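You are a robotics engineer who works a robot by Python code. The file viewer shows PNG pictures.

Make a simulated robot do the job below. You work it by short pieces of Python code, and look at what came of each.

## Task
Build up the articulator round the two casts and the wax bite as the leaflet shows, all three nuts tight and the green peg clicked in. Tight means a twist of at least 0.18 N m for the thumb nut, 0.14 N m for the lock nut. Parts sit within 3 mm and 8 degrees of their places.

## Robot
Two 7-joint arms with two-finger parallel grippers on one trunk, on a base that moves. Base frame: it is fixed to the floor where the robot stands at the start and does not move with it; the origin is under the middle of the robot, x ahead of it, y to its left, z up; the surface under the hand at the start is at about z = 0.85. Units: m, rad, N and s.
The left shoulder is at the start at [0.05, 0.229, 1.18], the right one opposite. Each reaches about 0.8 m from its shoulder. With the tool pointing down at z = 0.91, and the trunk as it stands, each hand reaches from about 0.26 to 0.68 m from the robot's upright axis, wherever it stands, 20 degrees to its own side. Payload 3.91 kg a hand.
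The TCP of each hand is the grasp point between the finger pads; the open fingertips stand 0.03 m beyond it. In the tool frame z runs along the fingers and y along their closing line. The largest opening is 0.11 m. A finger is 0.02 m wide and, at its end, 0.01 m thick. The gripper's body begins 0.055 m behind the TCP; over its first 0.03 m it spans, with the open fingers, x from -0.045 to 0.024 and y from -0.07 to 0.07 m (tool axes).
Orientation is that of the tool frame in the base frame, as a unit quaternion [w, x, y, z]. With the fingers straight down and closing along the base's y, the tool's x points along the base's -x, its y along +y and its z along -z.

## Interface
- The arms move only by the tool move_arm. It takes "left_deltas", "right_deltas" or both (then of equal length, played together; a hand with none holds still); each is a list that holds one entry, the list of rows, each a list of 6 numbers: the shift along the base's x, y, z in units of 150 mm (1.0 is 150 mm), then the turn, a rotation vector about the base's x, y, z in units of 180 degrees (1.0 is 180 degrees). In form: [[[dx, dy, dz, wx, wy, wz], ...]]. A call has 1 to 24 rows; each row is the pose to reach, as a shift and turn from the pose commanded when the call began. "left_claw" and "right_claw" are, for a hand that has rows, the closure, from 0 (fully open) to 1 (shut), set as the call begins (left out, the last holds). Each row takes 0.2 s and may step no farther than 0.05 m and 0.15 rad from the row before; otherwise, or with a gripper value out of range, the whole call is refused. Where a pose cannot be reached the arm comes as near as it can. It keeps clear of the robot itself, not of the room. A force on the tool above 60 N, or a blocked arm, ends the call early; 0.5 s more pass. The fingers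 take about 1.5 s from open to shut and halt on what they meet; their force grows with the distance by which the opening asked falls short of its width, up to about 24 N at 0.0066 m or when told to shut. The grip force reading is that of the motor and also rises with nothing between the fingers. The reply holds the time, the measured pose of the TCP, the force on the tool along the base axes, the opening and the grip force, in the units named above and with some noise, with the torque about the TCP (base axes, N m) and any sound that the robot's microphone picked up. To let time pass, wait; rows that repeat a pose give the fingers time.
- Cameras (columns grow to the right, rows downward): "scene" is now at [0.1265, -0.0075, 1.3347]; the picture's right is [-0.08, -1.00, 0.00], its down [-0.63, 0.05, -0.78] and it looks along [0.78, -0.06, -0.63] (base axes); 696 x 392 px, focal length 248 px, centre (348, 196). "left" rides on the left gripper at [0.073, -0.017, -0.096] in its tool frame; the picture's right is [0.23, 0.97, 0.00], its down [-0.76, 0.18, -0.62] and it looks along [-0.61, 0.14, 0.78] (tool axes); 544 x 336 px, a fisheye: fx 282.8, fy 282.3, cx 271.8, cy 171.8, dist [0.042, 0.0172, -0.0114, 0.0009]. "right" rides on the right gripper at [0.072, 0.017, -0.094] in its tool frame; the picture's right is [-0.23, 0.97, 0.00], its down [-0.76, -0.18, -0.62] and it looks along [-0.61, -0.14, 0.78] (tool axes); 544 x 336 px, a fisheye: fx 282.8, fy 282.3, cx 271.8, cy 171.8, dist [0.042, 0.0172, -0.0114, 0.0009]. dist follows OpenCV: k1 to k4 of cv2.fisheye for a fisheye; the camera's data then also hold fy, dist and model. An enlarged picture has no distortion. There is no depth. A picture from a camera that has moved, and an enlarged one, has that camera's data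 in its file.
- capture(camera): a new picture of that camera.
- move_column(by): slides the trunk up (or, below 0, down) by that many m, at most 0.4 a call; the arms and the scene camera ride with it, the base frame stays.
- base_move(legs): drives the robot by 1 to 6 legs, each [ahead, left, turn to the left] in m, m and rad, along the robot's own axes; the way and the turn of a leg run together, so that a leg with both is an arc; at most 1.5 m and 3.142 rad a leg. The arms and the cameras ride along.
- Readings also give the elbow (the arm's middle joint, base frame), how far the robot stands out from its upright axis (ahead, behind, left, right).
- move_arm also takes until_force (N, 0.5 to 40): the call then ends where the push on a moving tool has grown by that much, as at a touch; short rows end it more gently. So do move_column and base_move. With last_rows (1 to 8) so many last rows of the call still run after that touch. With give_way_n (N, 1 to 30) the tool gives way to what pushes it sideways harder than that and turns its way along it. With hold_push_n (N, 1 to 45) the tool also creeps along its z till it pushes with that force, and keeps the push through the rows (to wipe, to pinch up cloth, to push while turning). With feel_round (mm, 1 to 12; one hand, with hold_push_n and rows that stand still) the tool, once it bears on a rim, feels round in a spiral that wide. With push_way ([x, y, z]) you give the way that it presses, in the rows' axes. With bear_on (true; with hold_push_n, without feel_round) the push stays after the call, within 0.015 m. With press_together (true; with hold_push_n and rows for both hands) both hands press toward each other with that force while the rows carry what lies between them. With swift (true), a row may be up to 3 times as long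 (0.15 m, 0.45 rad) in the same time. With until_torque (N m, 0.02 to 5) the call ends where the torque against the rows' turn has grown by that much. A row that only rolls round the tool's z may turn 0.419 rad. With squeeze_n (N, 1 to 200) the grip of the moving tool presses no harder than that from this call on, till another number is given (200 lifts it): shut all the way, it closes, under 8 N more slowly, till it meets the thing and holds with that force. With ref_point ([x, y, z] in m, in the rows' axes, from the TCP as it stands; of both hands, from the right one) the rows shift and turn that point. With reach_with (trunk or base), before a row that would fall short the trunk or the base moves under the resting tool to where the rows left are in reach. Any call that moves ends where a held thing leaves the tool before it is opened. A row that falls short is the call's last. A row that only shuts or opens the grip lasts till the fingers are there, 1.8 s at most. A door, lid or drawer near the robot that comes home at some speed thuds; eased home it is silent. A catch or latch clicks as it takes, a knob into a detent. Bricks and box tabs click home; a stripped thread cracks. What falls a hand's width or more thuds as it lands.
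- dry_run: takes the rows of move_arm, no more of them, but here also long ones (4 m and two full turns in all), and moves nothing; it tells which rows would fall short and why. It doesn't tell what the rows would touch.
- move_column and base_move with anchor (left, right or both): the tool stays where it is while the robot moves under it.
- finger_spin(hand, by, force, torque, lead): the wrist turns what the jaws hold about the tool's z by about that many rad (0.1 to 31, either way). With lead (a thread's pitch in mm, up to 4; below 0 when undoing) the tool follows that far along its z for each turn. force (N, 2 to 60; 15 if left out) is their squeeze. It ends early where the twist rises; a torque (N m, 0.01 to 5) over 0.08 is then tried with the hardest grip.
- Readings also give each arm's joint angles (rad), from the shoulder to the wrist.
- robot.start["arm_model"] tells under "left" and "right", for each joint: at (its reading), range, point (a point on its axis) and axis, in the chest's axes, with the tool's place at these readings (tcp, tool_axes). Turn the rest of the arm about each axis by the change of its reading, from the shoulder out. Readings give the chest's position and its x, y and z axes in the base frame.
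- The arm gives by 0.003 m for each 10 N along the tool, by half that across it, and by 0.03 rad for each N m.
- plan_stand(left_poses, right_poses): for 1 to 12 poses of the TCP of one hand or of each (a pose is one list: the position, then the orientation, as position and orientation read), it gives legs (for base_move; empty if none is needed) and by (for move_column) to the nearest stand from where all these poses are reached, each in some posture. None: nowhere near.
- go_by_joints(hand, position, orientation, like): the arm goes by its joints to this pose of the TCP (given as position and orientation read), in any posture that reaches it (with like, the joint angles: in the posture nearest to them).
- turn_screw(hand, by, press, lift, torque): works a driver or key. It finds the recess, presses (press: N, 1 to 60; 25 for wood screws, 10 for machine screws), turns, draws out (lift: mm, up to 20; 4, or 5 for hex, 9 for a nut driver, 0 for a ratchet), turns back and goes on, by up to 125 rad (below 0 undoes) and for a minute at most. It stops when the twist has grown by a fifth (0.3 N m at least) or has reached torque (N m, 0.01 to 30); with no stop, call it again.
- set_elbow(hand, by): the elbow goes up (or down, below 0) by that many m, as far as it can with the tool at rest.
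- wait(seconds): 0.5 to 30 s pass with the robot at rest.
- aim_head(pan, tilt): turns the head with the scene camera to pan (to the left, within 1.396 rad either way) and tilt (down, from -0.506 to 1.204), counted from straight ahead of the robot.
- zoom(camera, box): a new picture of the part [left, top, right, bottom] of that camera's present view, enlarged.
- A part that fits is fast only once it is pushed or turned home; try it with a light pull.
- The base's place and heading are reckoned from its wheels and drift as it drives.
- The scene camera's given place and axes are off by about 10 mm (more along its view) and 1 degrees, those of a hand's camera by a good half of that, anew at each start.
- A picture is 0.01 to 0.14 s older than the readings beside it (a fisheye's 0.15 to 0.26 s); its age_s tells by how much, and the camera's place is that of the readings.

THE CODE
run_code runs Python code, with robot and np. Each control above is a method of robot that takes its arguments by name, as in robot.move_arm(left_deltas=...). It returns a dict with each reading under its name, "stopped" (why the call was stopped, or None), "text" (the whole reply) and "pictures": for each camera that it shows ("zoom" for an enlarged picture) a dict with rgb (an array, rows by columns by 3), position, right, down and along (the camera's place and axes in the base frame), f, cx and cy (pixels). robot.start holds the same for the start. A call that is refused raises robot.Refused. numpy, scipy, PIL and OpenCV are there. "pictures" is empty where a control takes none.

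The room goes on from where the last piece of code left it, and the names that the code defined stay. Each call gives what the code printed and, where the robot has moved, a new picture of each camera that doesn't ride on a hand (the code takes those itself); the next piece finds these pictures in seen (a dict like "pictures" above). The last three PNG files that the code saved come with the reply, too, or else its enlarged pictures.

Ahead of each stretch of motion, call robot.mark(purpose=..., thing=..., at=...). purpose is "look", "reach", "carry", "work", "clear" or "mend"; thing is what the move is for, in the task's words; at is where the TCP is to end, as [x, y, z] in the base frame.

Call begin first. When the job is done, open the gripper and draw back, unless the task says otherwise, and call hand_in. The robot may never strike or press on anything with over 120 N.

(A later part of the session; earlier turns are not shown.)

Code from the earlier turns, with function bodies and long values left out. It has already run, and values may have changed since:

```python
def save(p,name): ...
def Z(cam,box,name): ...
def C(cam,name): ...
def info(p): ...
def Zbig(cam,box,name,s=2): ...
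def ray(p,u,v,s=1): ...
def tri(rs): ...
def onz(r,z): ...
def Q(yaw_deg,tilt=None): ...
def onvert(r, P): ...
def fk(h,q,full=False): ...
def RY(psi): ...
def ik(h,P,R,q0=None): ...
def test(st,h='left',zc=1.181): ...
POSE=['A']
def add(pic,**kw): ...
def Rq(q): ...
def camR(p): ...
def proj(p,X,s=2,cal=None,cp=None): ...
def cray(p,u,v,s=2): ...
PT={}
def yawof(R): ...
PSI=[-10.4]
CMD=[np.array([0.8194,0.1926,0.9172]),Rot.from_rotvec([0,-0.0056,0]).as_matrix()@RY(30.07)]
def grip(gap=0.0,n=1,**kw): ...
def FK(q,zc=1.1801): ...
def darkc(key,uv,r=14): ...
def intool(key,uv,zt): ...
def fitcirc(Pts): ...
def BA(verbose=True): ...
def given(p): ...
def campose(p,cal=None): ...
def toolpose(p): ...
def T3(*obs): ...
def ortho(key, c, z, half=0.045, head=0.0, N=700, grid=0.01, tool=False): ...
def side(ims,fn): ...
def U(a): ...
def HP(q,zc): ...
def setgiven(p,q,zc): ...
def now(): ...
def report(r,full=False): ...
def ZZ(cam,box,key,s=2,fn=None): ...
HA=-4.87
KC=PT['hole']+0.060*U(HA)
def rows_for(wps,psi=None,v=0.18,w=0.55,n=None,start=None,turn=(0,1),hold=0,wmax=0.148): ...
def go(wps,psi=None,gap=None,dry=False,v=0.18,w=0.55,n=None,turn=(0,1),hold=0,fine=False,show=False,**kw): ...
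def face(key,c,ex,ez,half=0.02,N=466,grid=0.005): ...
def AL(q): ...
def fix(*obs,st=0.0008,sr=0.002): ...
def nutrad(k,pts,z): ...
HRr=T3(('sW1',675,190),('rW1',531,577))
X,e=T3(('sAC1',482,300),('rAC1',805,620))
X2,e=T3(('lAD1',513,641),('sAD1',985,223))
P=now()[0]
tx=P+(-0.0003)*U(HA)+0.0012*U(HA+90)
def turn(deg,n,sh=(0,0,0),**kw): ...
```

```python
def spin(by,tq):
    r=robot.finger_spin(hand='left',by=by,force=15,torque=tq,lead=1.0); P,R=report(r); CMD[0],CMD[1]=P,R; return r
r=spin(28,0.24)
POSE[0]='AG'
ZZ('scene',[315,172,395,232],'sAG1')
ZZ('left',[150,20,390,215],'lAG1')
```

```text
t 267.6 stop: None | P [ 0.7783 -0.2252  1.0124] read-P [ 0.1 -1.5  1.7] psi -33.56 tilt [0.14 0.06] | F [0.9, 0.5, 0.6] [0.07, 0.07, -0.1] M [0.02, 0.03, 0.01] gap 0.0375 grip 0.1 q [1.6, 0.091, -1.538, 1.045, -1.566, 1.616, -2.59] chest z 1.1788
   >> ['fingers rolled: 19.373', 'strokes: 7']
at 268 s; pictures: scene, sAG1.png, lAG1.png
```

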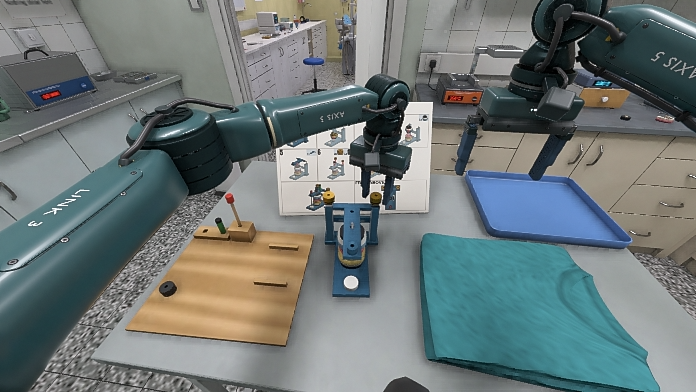

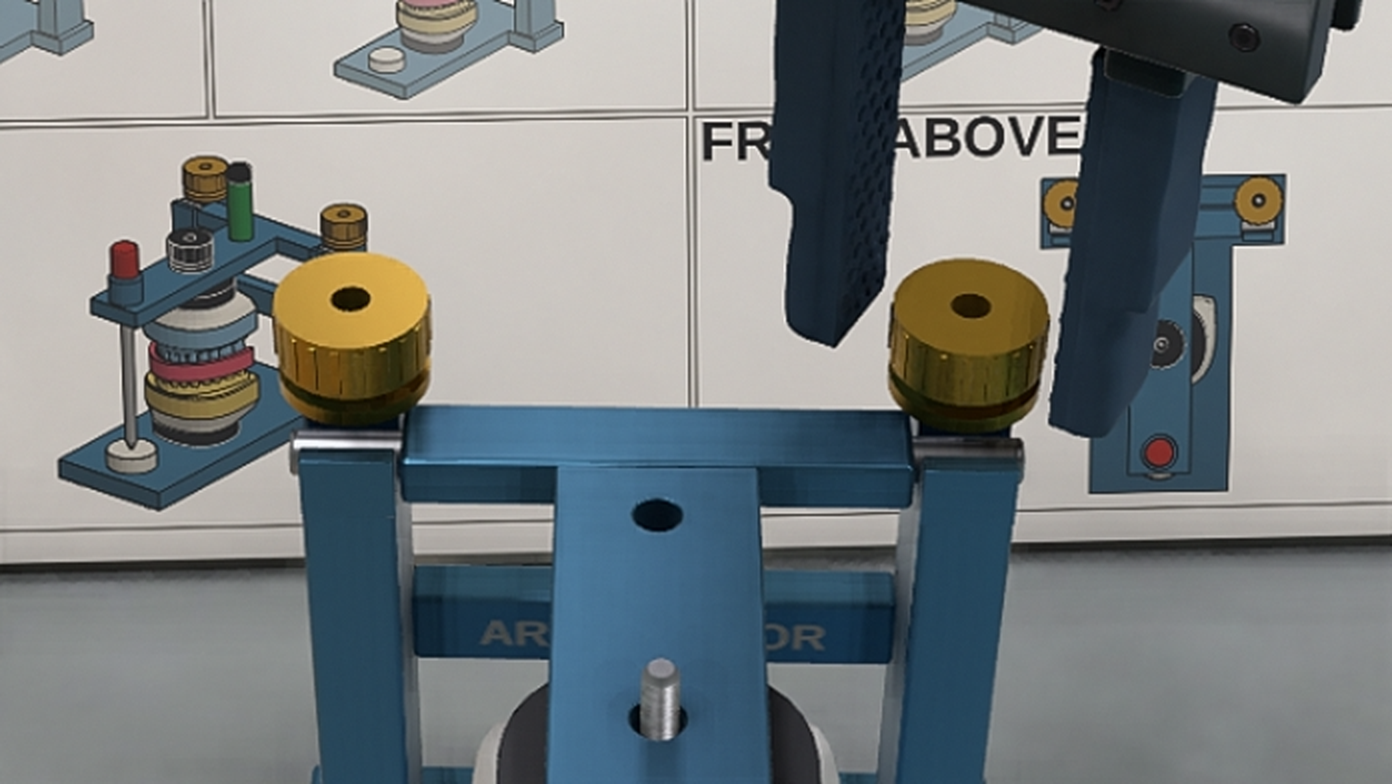

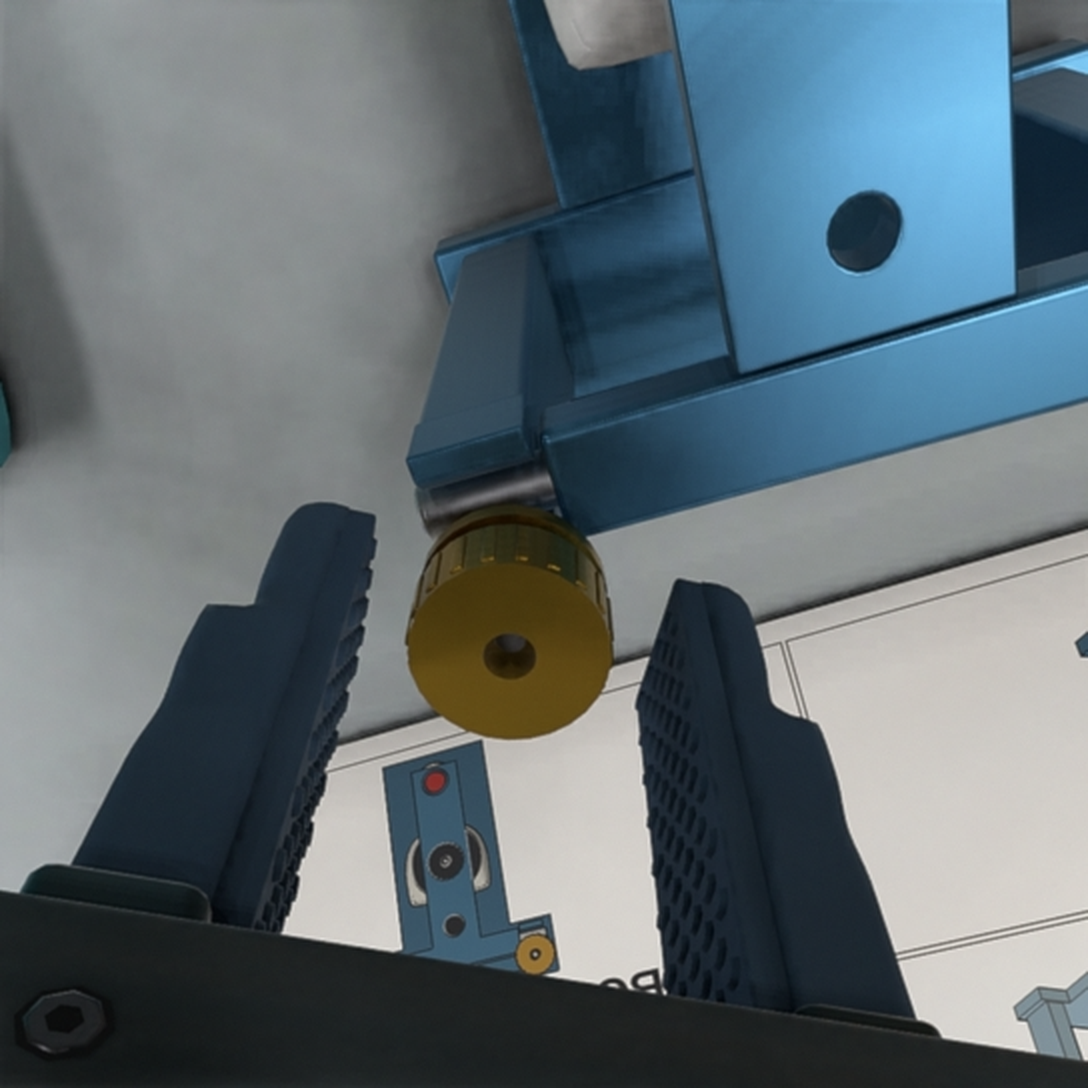

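```python
r=spin(12,0.24)
POSE[0]='AH'
ZZ('scene',[315,172,395,232],'sAH1')
ZZ('left',[150,20,390,215],'lAH1')
```

```text
t 299.1 stop: the twist at the wrist rose to the torque asked for | P [ 0.7787 -0.2264  1.0125] read-P [0.6 0.2 0.6] psi 133.15 tilt [-0.25  0.24] | F [-0.2, -0.2, 0.4] [0.08, 0.04, 0.07] M [-0.03, -0.05, 0.01] gap 0.0372 grip 0.0 q [1.604, 0.082, -1.545, 1.028, -1.555, 1.618, 0.312] chest z 1.1788
   >> ['fingers rolled: 3.718', 'strokes: 4', 'stopped: the twist at the wrist rose to the torque asked for']
at 299 s; pictures: scene, sAH1.png, lAH1.png
```

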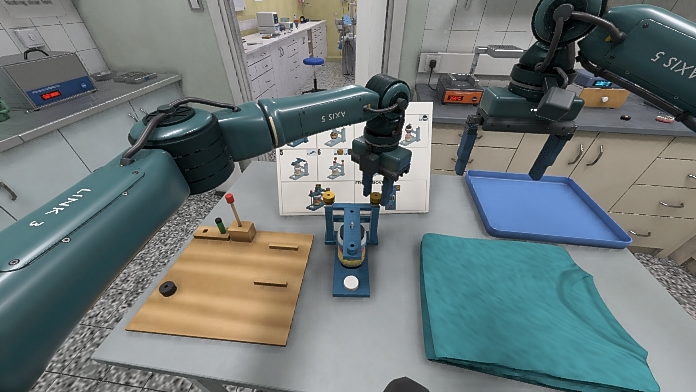

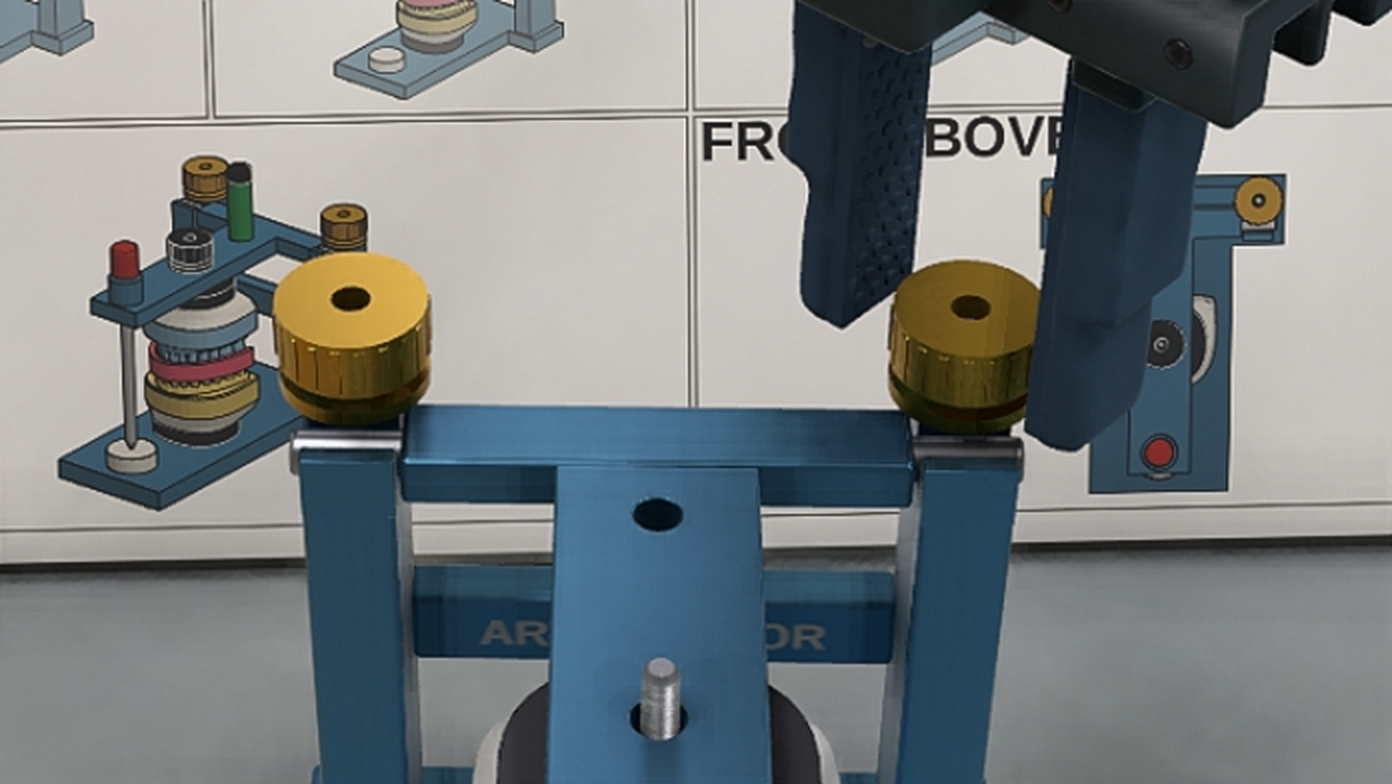

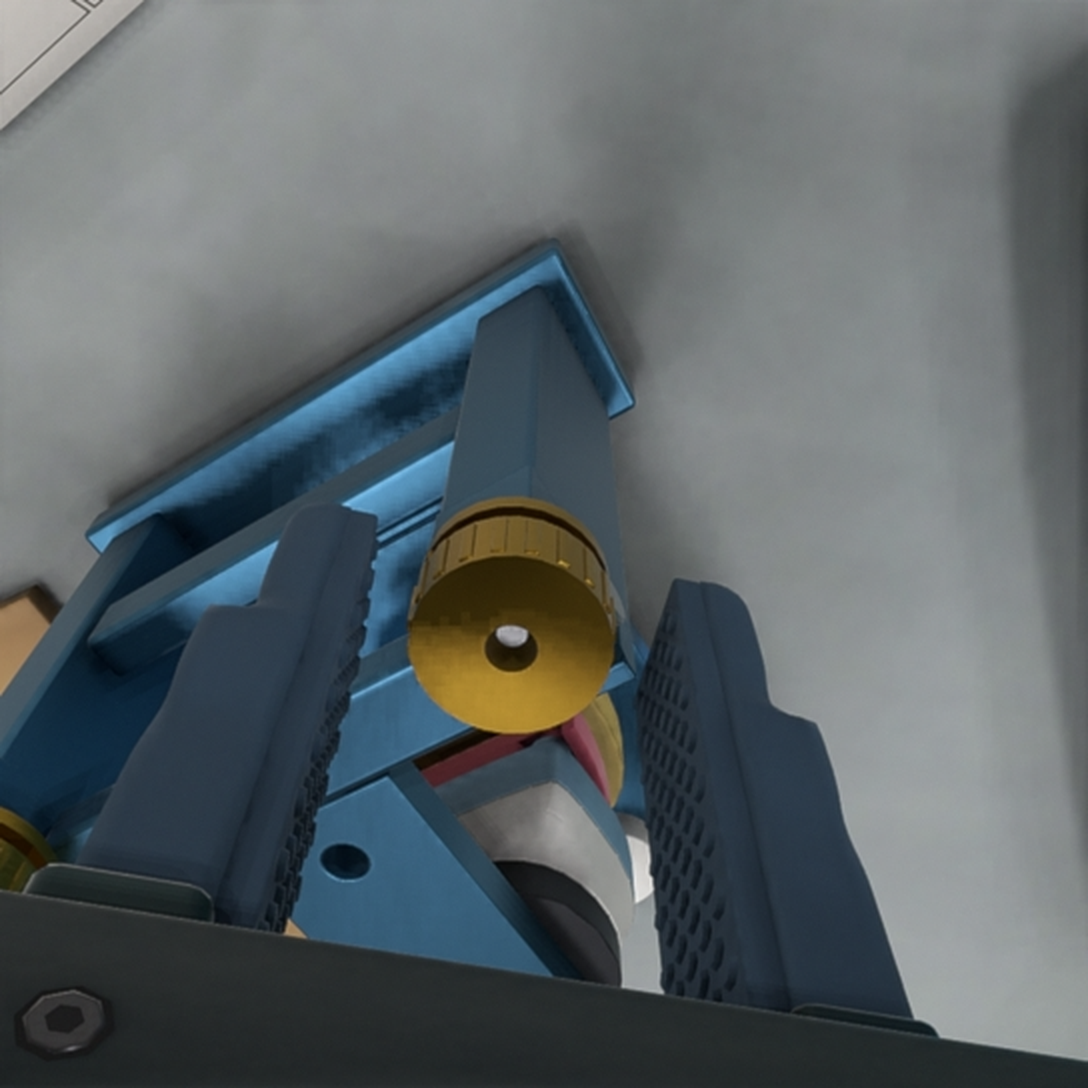

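```python
N3=np.array([0.6608,0.2109,0.873])
robot.mark(purpose='clear',thing='brass nut on the right post',at=[0.779,-0.226,1.04])
robot.mark(purpose='reach',thing='black nut',at=[N3[0],N3[1],0.895])
P=CMD[0]
wp=[P+[0,0,0.03],[0.75,-0.16,1.055],[0.68,0.13,1.005],[N3[0],N3[1],0.94],[N3[0],N3[1],0.895]]
go(wp,155,dry=True,turn=(0.15,0.85))
r=go(wp,155,gap=0.044,turn=(0.15,0.85))
POSE[0]='AI'
ZZ('left',[190,50,350,200],'lAI1')
ZZ('scene',[310,185,400,300],'sAI1')
ZZ('right',[395,0,544,130],'rAI1')
```

```text
19 every row is in reach
t 303.2 stop: None | P [0.6619 0.2124 0.8945] read-P [-0.2 -0.7  1.1] psi 155.06 tilt [-0.1  -0.09] | F [-0.2, -0.1, -0.1] None M [0.01, 0.02, -0.01] gap 0.0443 grip 0.0 q [1.292, 1.487, -1.592, 1.972, -1.71, 1.306, 0.251] chest z 1.1788
at 303 s; pictures: scene, lAI1.png, sAI1.png, rAI1.png
```

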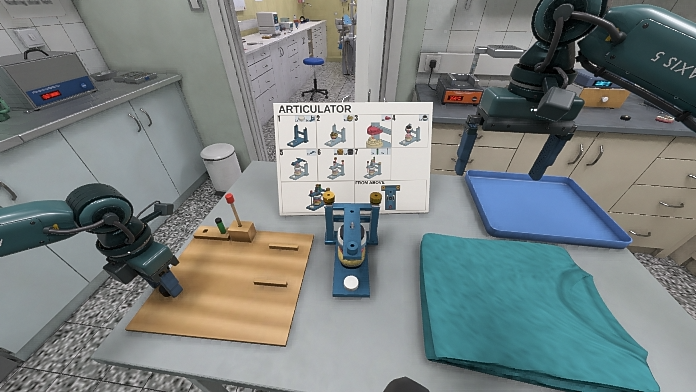

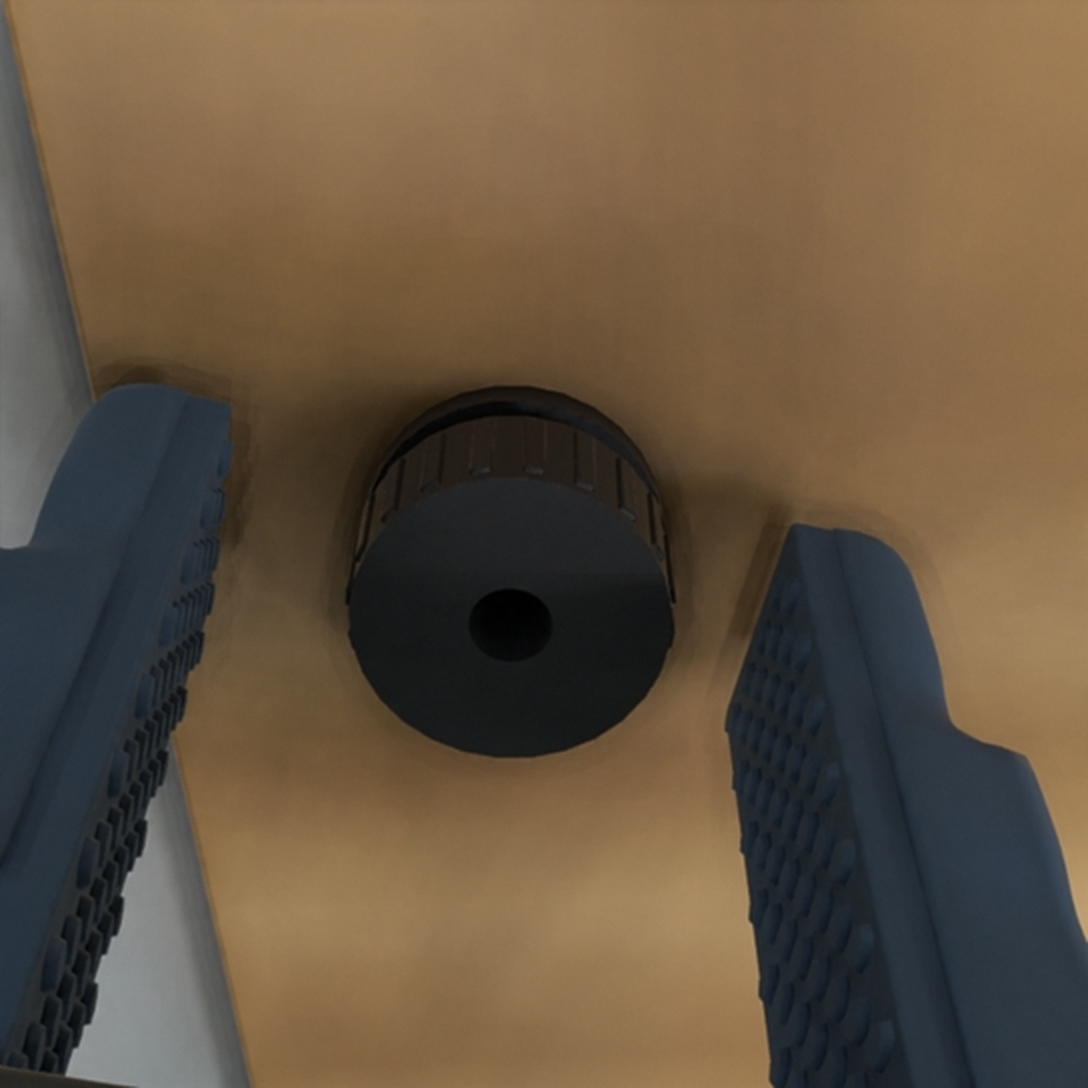

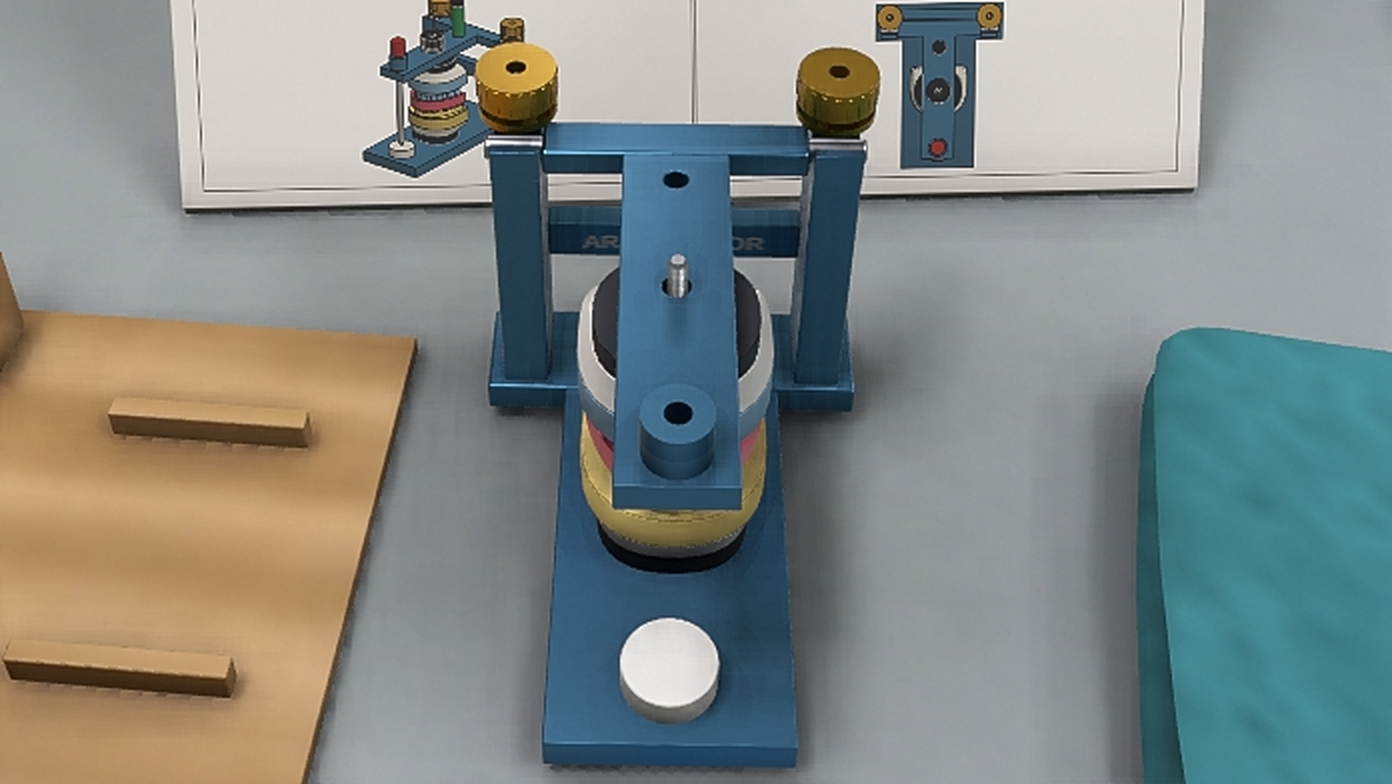

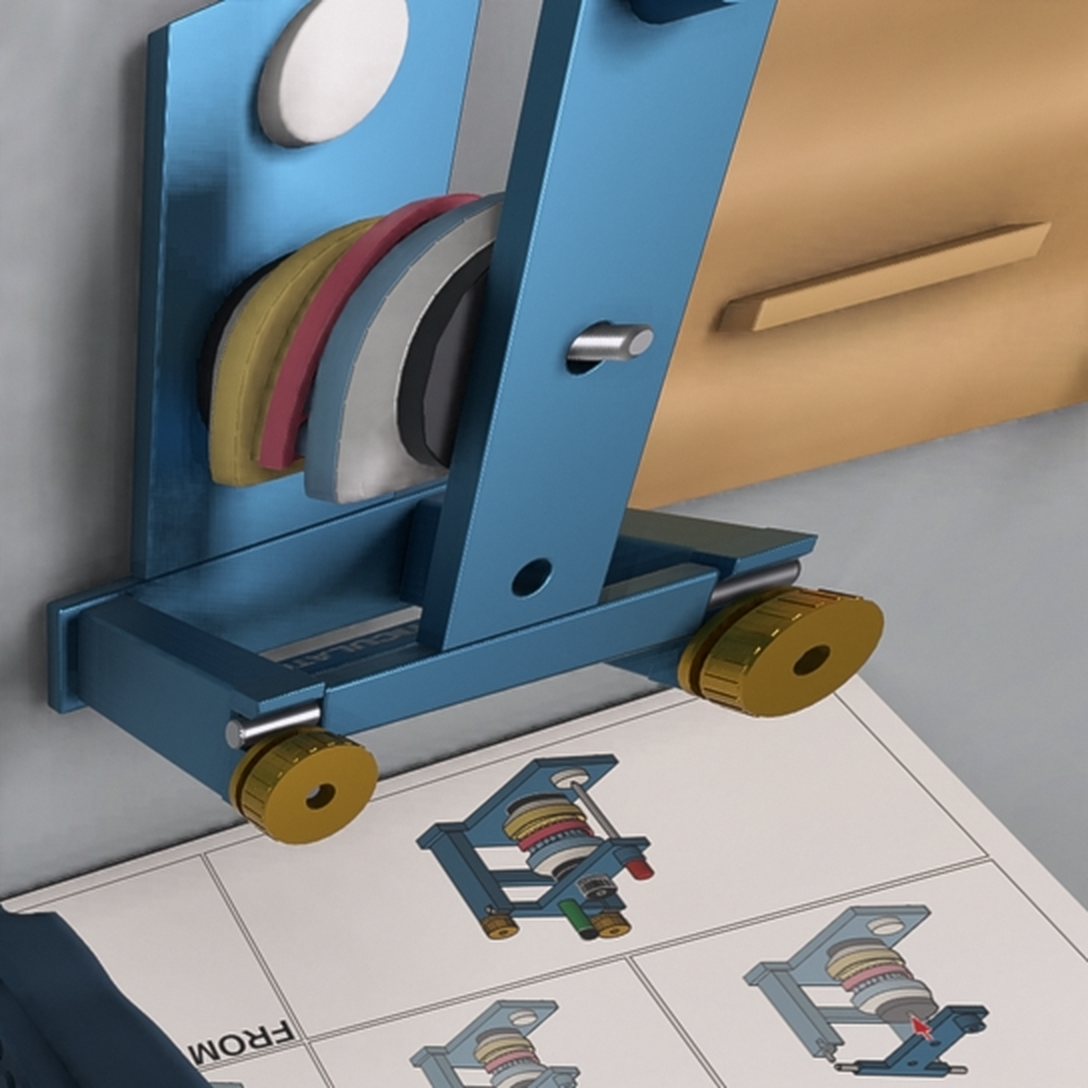

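```python
fix(('rAI1','bFR',(168,23)),('rAI1','pRo',(260,702)),('rAI1','pRi',(323,683)),('rAI1','pLo',(816,536)),('rAI1','nutL',(812,659)),('rAI1','hR',(531,577)))
fix(('sAI1','bFL',(542,742)),('sAI1','bFR',(797,747)),('sAI1','nutL',(516,67)),('sAI1','hR',(675,180)),st=0.0003,sr=0.0006)
X,e=T3(('sAI1',839,72),('rAI1',319,795)); print('right nut top',AL(X),e); PT['nutR']=X
SM=T3(('sAI1',678,260),('rAI1',641,342)); print(AL(SM[0]),SM)
print(intool('lAI1',(511,624),0.0218))
r=grip(0.0,squeeze_n=18)
S=SM[0]
robot.mark(purpose='carry',thing='black nut',at=[S[0],S[1],1.014])
P=CMD[0]; dcm=CMD[0]-now()[0]; print(dcm)
wp=[P+[0,0,0.04],[0.675,0.10,1.015],[0.698,-0.12,1.056],[S[0],S[1],1.045],[S[0],S[1],1.028]]
go(wp,175,dry=True,turn=(0.1,0.85))
r=go(wp,175,turn=(0.1,0.85))
POSE[0]='AJ'
ZZ('left',[130,0,410,225],'lAJ1')
ZZ('scene',[310,180,395,255],'sAJ1')
```

```text
AI_right [ 0.4 -0.2 -0.5  0.1 -1.   1.3] before [-0.4  4.9 -4.5  1.4 -3.4  3.2 -5.7  3.4 -6.9  3.4 -3.9  4.3] after [ 1.4  0.5 -1.3 -1.  -0.   0.7  0.3 -0.8 -0.8 -0.2  0.5  0.9]
AI_scene [ 0. -0. -0. -0.  0. -0.] before [ 0.3  0.4 -0.1 -0.4 -0.   0.7  0.6 -0.6] after [ 0.2  0.3 -0.2 -0.4 -0.2  0.7  0.4 -0.6]
right nut top [ 78.  -52.1 991.4] [0.2, 0.2]
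[ -1.   -0.2 985.1] (array([ 0.7043, -0.1681,  0.9851]), [0.1, 0.1])
[0.0001 0.0016 0.0218]
t 304.4 stop: None | P [0.6615 0.2118 0.8946] read-P [ 0.2 -0.2  1.1] psi 154.95 tilt [-0.11 -0.12] | F [0.2, -0.5, -0.2] [-0.12, -0.13, 0.09] M [-0.02, 0.02, 0.0] gap 0.0244 grip 16.2 q [1.292, 1.487, -1.592, 1.974, -1.71, 1.306, 0.251] chest z 1.1788
[-0.0007 -0.0009  0.0004]
16 every row is in reach
t 308.0 stop: None | P [ 0.7045 -0.1685  1.0286] read-P [ 0.5 -1.1 -0.5] psi 174.86 tilt [-0.07  0.07] | F [-0.3, -0.1, -0.5] None M [-0.02, 0.03, 0.01] gap 0.0244 grip 15.6 q [1.623, 0.365, -1.522, 1.583, -1.52, 1.639, 1.314] chest z 1.181
at 308 s; pictures: scene, lAJ1.png, sAJ1.png
```

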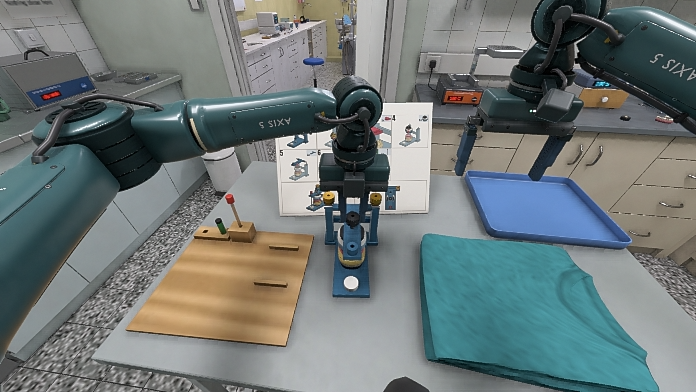

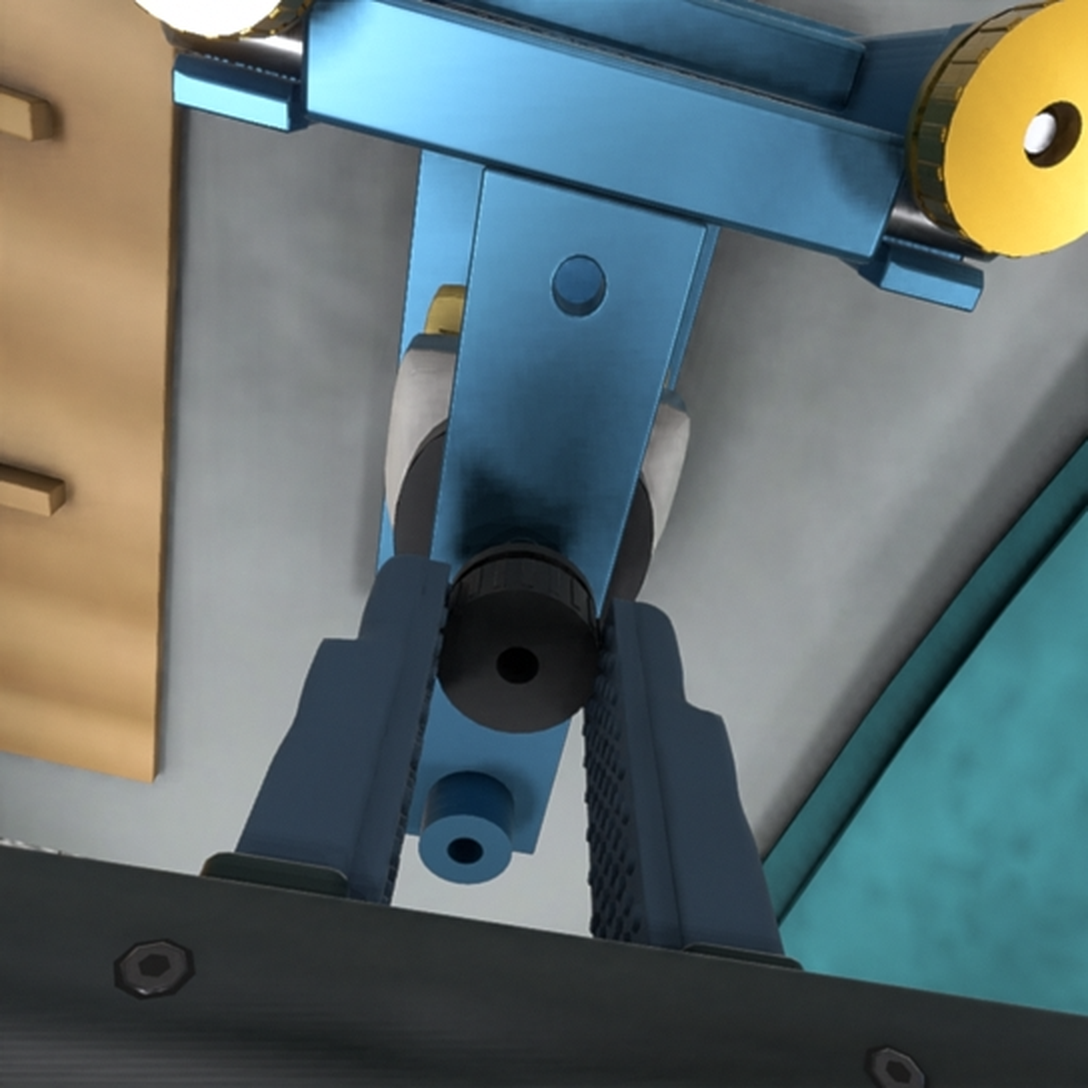

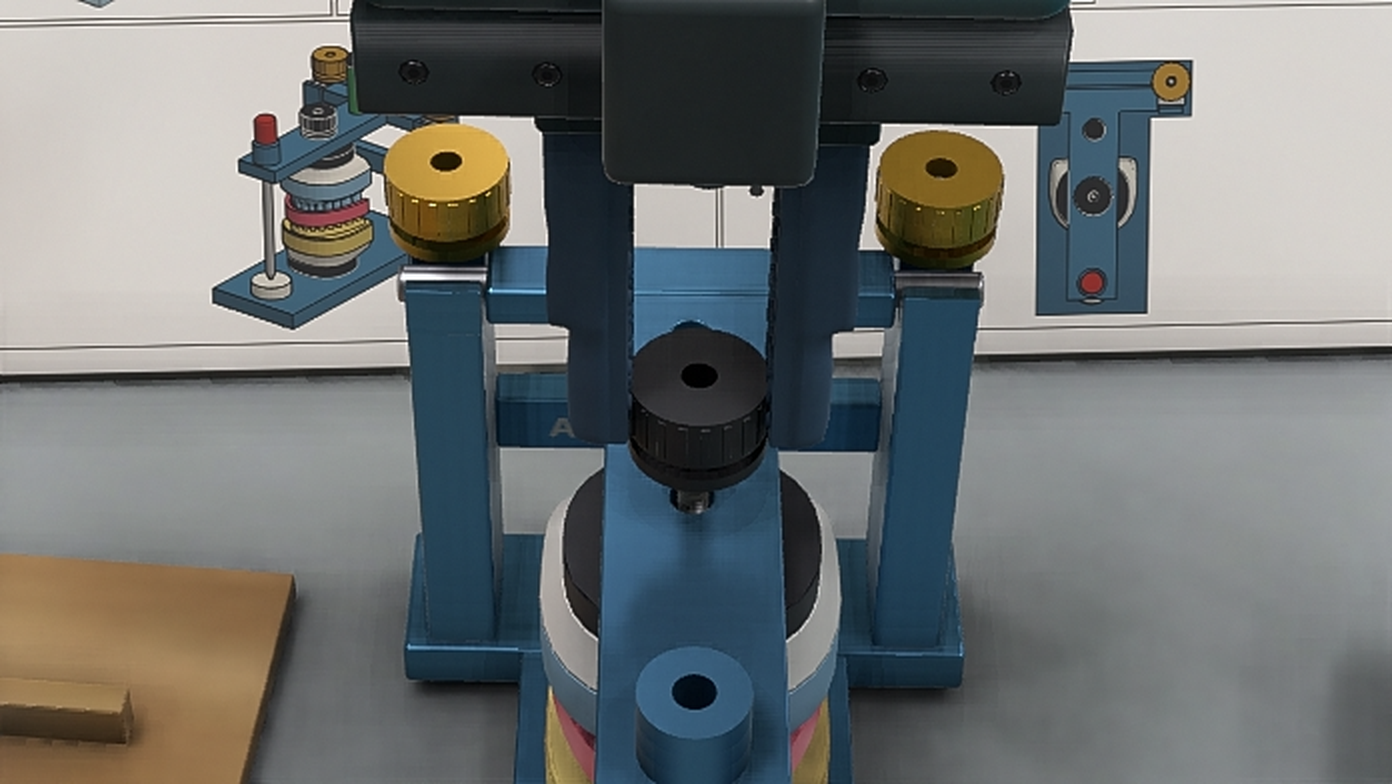

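```python
fix(('lAJ1','hR',(579,286)),('lAJ1','nutR',(1053,134)),('lAJ1','pLo',(174,103)),('lAJ1','pLi',(286,130)),('lAJ1','pRo',(975,311)),st=0.0006,sr=0.0015)
fix(('sAJ1','nutL',(446,160)),('sAJ1','nutR',(940,168)),('sAJ1','cFL',(405,648)),('sAJ1','cFR',(963,657)),st=0.0003,sr=0.0006)
X3,e=T3(('lAJ1',517,664),('sAJ1',699,375)); print(AL(X3),e,AL(SM[0]),intool('lAJ1',(517,664),0.0218),AL(now()[0]))
XB,e=T3(('lAJ1',464,850),('sAJ1',694,691)); print('boss',AL(XB),e); PT['boss']=XB
```

```text
AJ_left [ 0.  -0.2 -0.1  0.3 -1.4  1.7] before [ 1.1 -0.9  2.2  2.1  0.7 -3.6  2.3 -0.6 -2.5  1.1] after [ 0.3 -0.4  1.6  1.2 -0.5 -2.1  1.1  0.6 -2.7  0.6]
AJ_scene [ 0.  -0.1 -0.1  0.1  0.1 -0. ] before [ 0.3  1.7  1.2  0.9  0.9 -1.1 -0.4 -1.4] after [-0.2  1.6  0.8  0.9  0.4 -1.1 -0.8 -1.4]
[  -1.4   -0.7 1006.4] [0.2, 0.2] [ -1.   -0.2 985.1] [-0.0005 -0.0002  0.0218] [  -0.8   -0.6 1028.6]
boss [-59.6   0.1 987.9] [0.3, 0.3]
at 308 s; pictures: none, as the robot has not moved
```

```python
P=now()[0]; tx=P+0.0004*U(HA)+0.0005*U(HA+90)
r=go([[tx[0],tx[1],1.025],[tx[0],tx[1],1.0115]],175,fine=True,n=8,until_force=3.5)
POSE[0]='AK'
ZZ('scene',[310,180,395,255],'sAK1')
ZZ('left',[130,0,410,225],'lAK1')
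print(AL(now()[0]))
```

```text
t 310.0 stop: stopped in row 8 (left hand): the force on the tool changed by as much as was asked; the commanded pose now lies on the row's line, as far along as the tool got | P [ 0.7044 -0.1674  1.016 ] read-P [ 1.5 -0.2  0.4] psi 174.72 tilt [-0.11  0.07] | F [0.9, -0.2, 0.3] None M [-0.01, 0.0, 0.0] gap 0.0244 grip 15.9 q [1.602, 0.37, -1.534, 1.59, -1.539, 1.62, 1.312] chest z 1.181
[  -1.     0.5 1016. ]
at 310 s; pictures: scene, sAK1.png, lAK1.png
```

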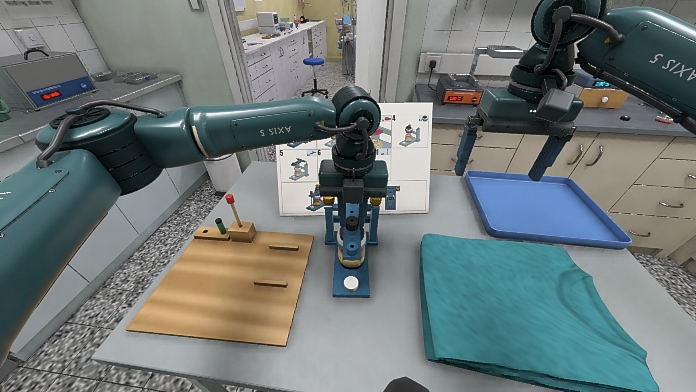

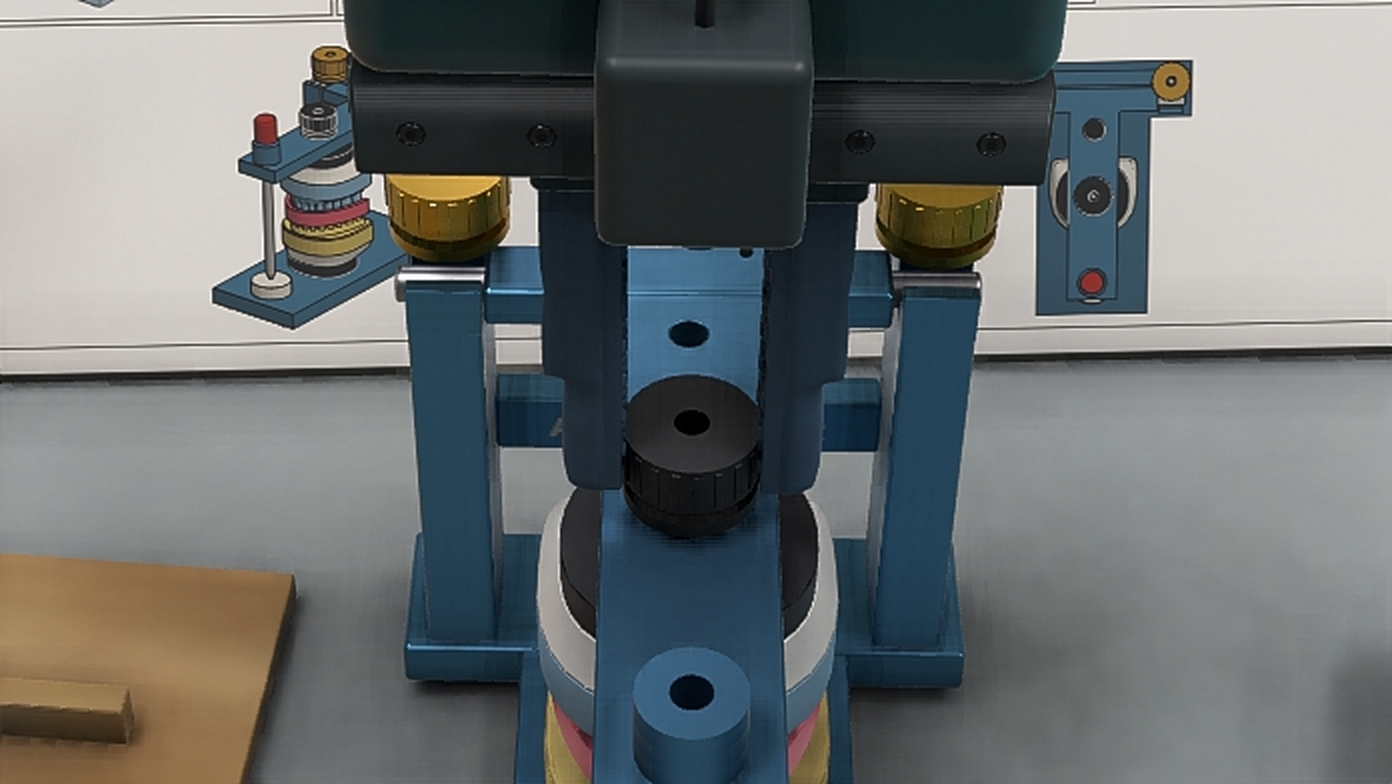

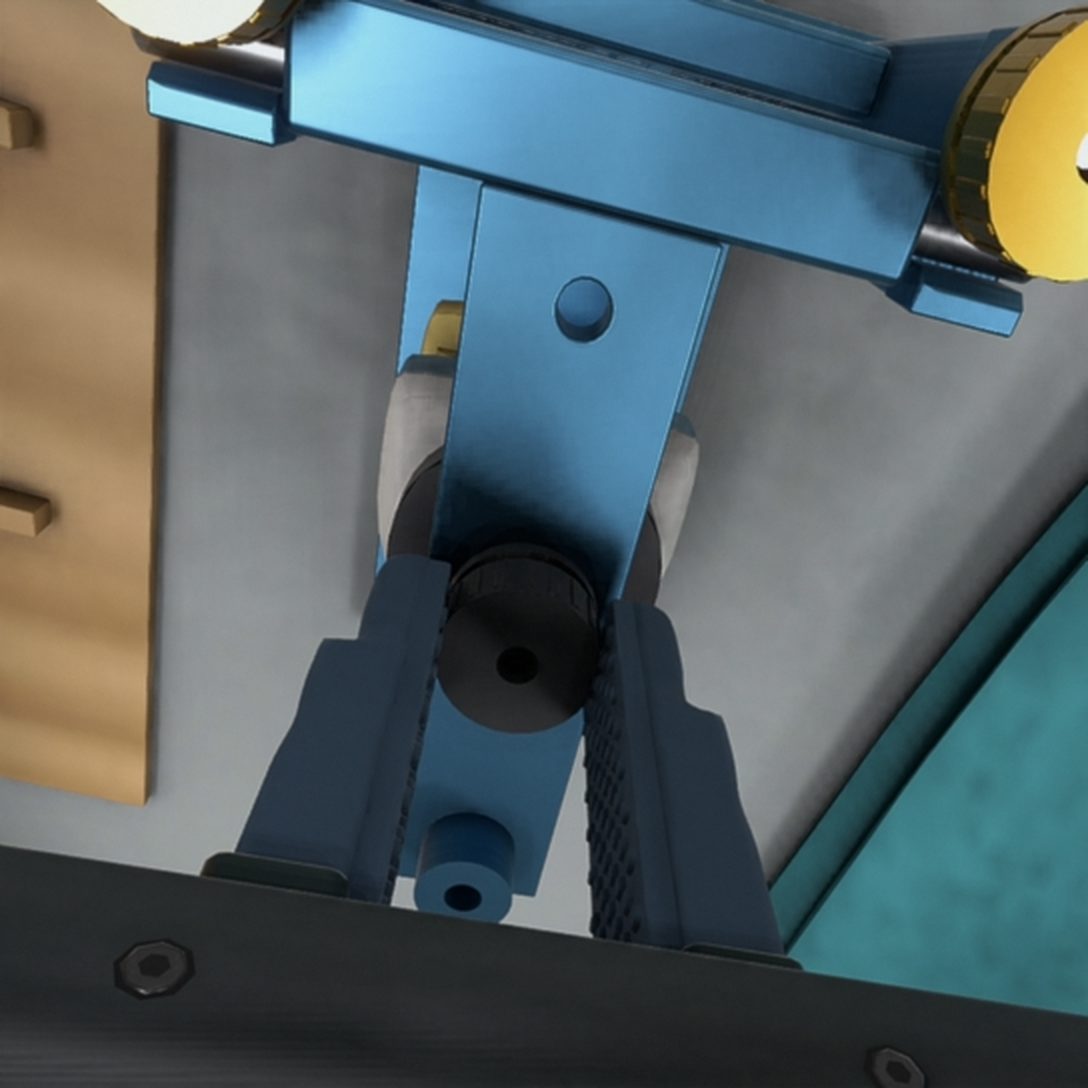

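```python
robot.mark(purpose='work',thing='black nut on the upper cast',at=[0.7044,-0.168,1.012])
r=turn(-178,11,sh=(0.0,-0.0005,0),hold_push_n=4,until_torque=0.12)
POSE[0]='AL'
ZZ('scene',[310,195,395,275],'sAL1')
ZZ('left',[130,0,410,225],'lAL1')
ZZ('right',[395,0,544,130],'rAL1')
print(AL(now()[0]))
```

```text
t 312.7 stop: None | P [ 0.7046 -0.1678  1.0151] read-P [ 0.5 -2.   1.9] psi -3.20 tilt [-0.16  0.  ] | F [0.2, 0.4, 4.9] None M [0.0, -0.05, 0.01] gap 0.0244 grip 15.9 q [1.576, 0.368, -1.503, 1.588, -1.562, 1.641, -1.794] chest z 1.1811
[  -0.7    0.1 1015.1]
at 313 s; pictures: scene, sAL1.png, lAL1.png, rAL1.png
```

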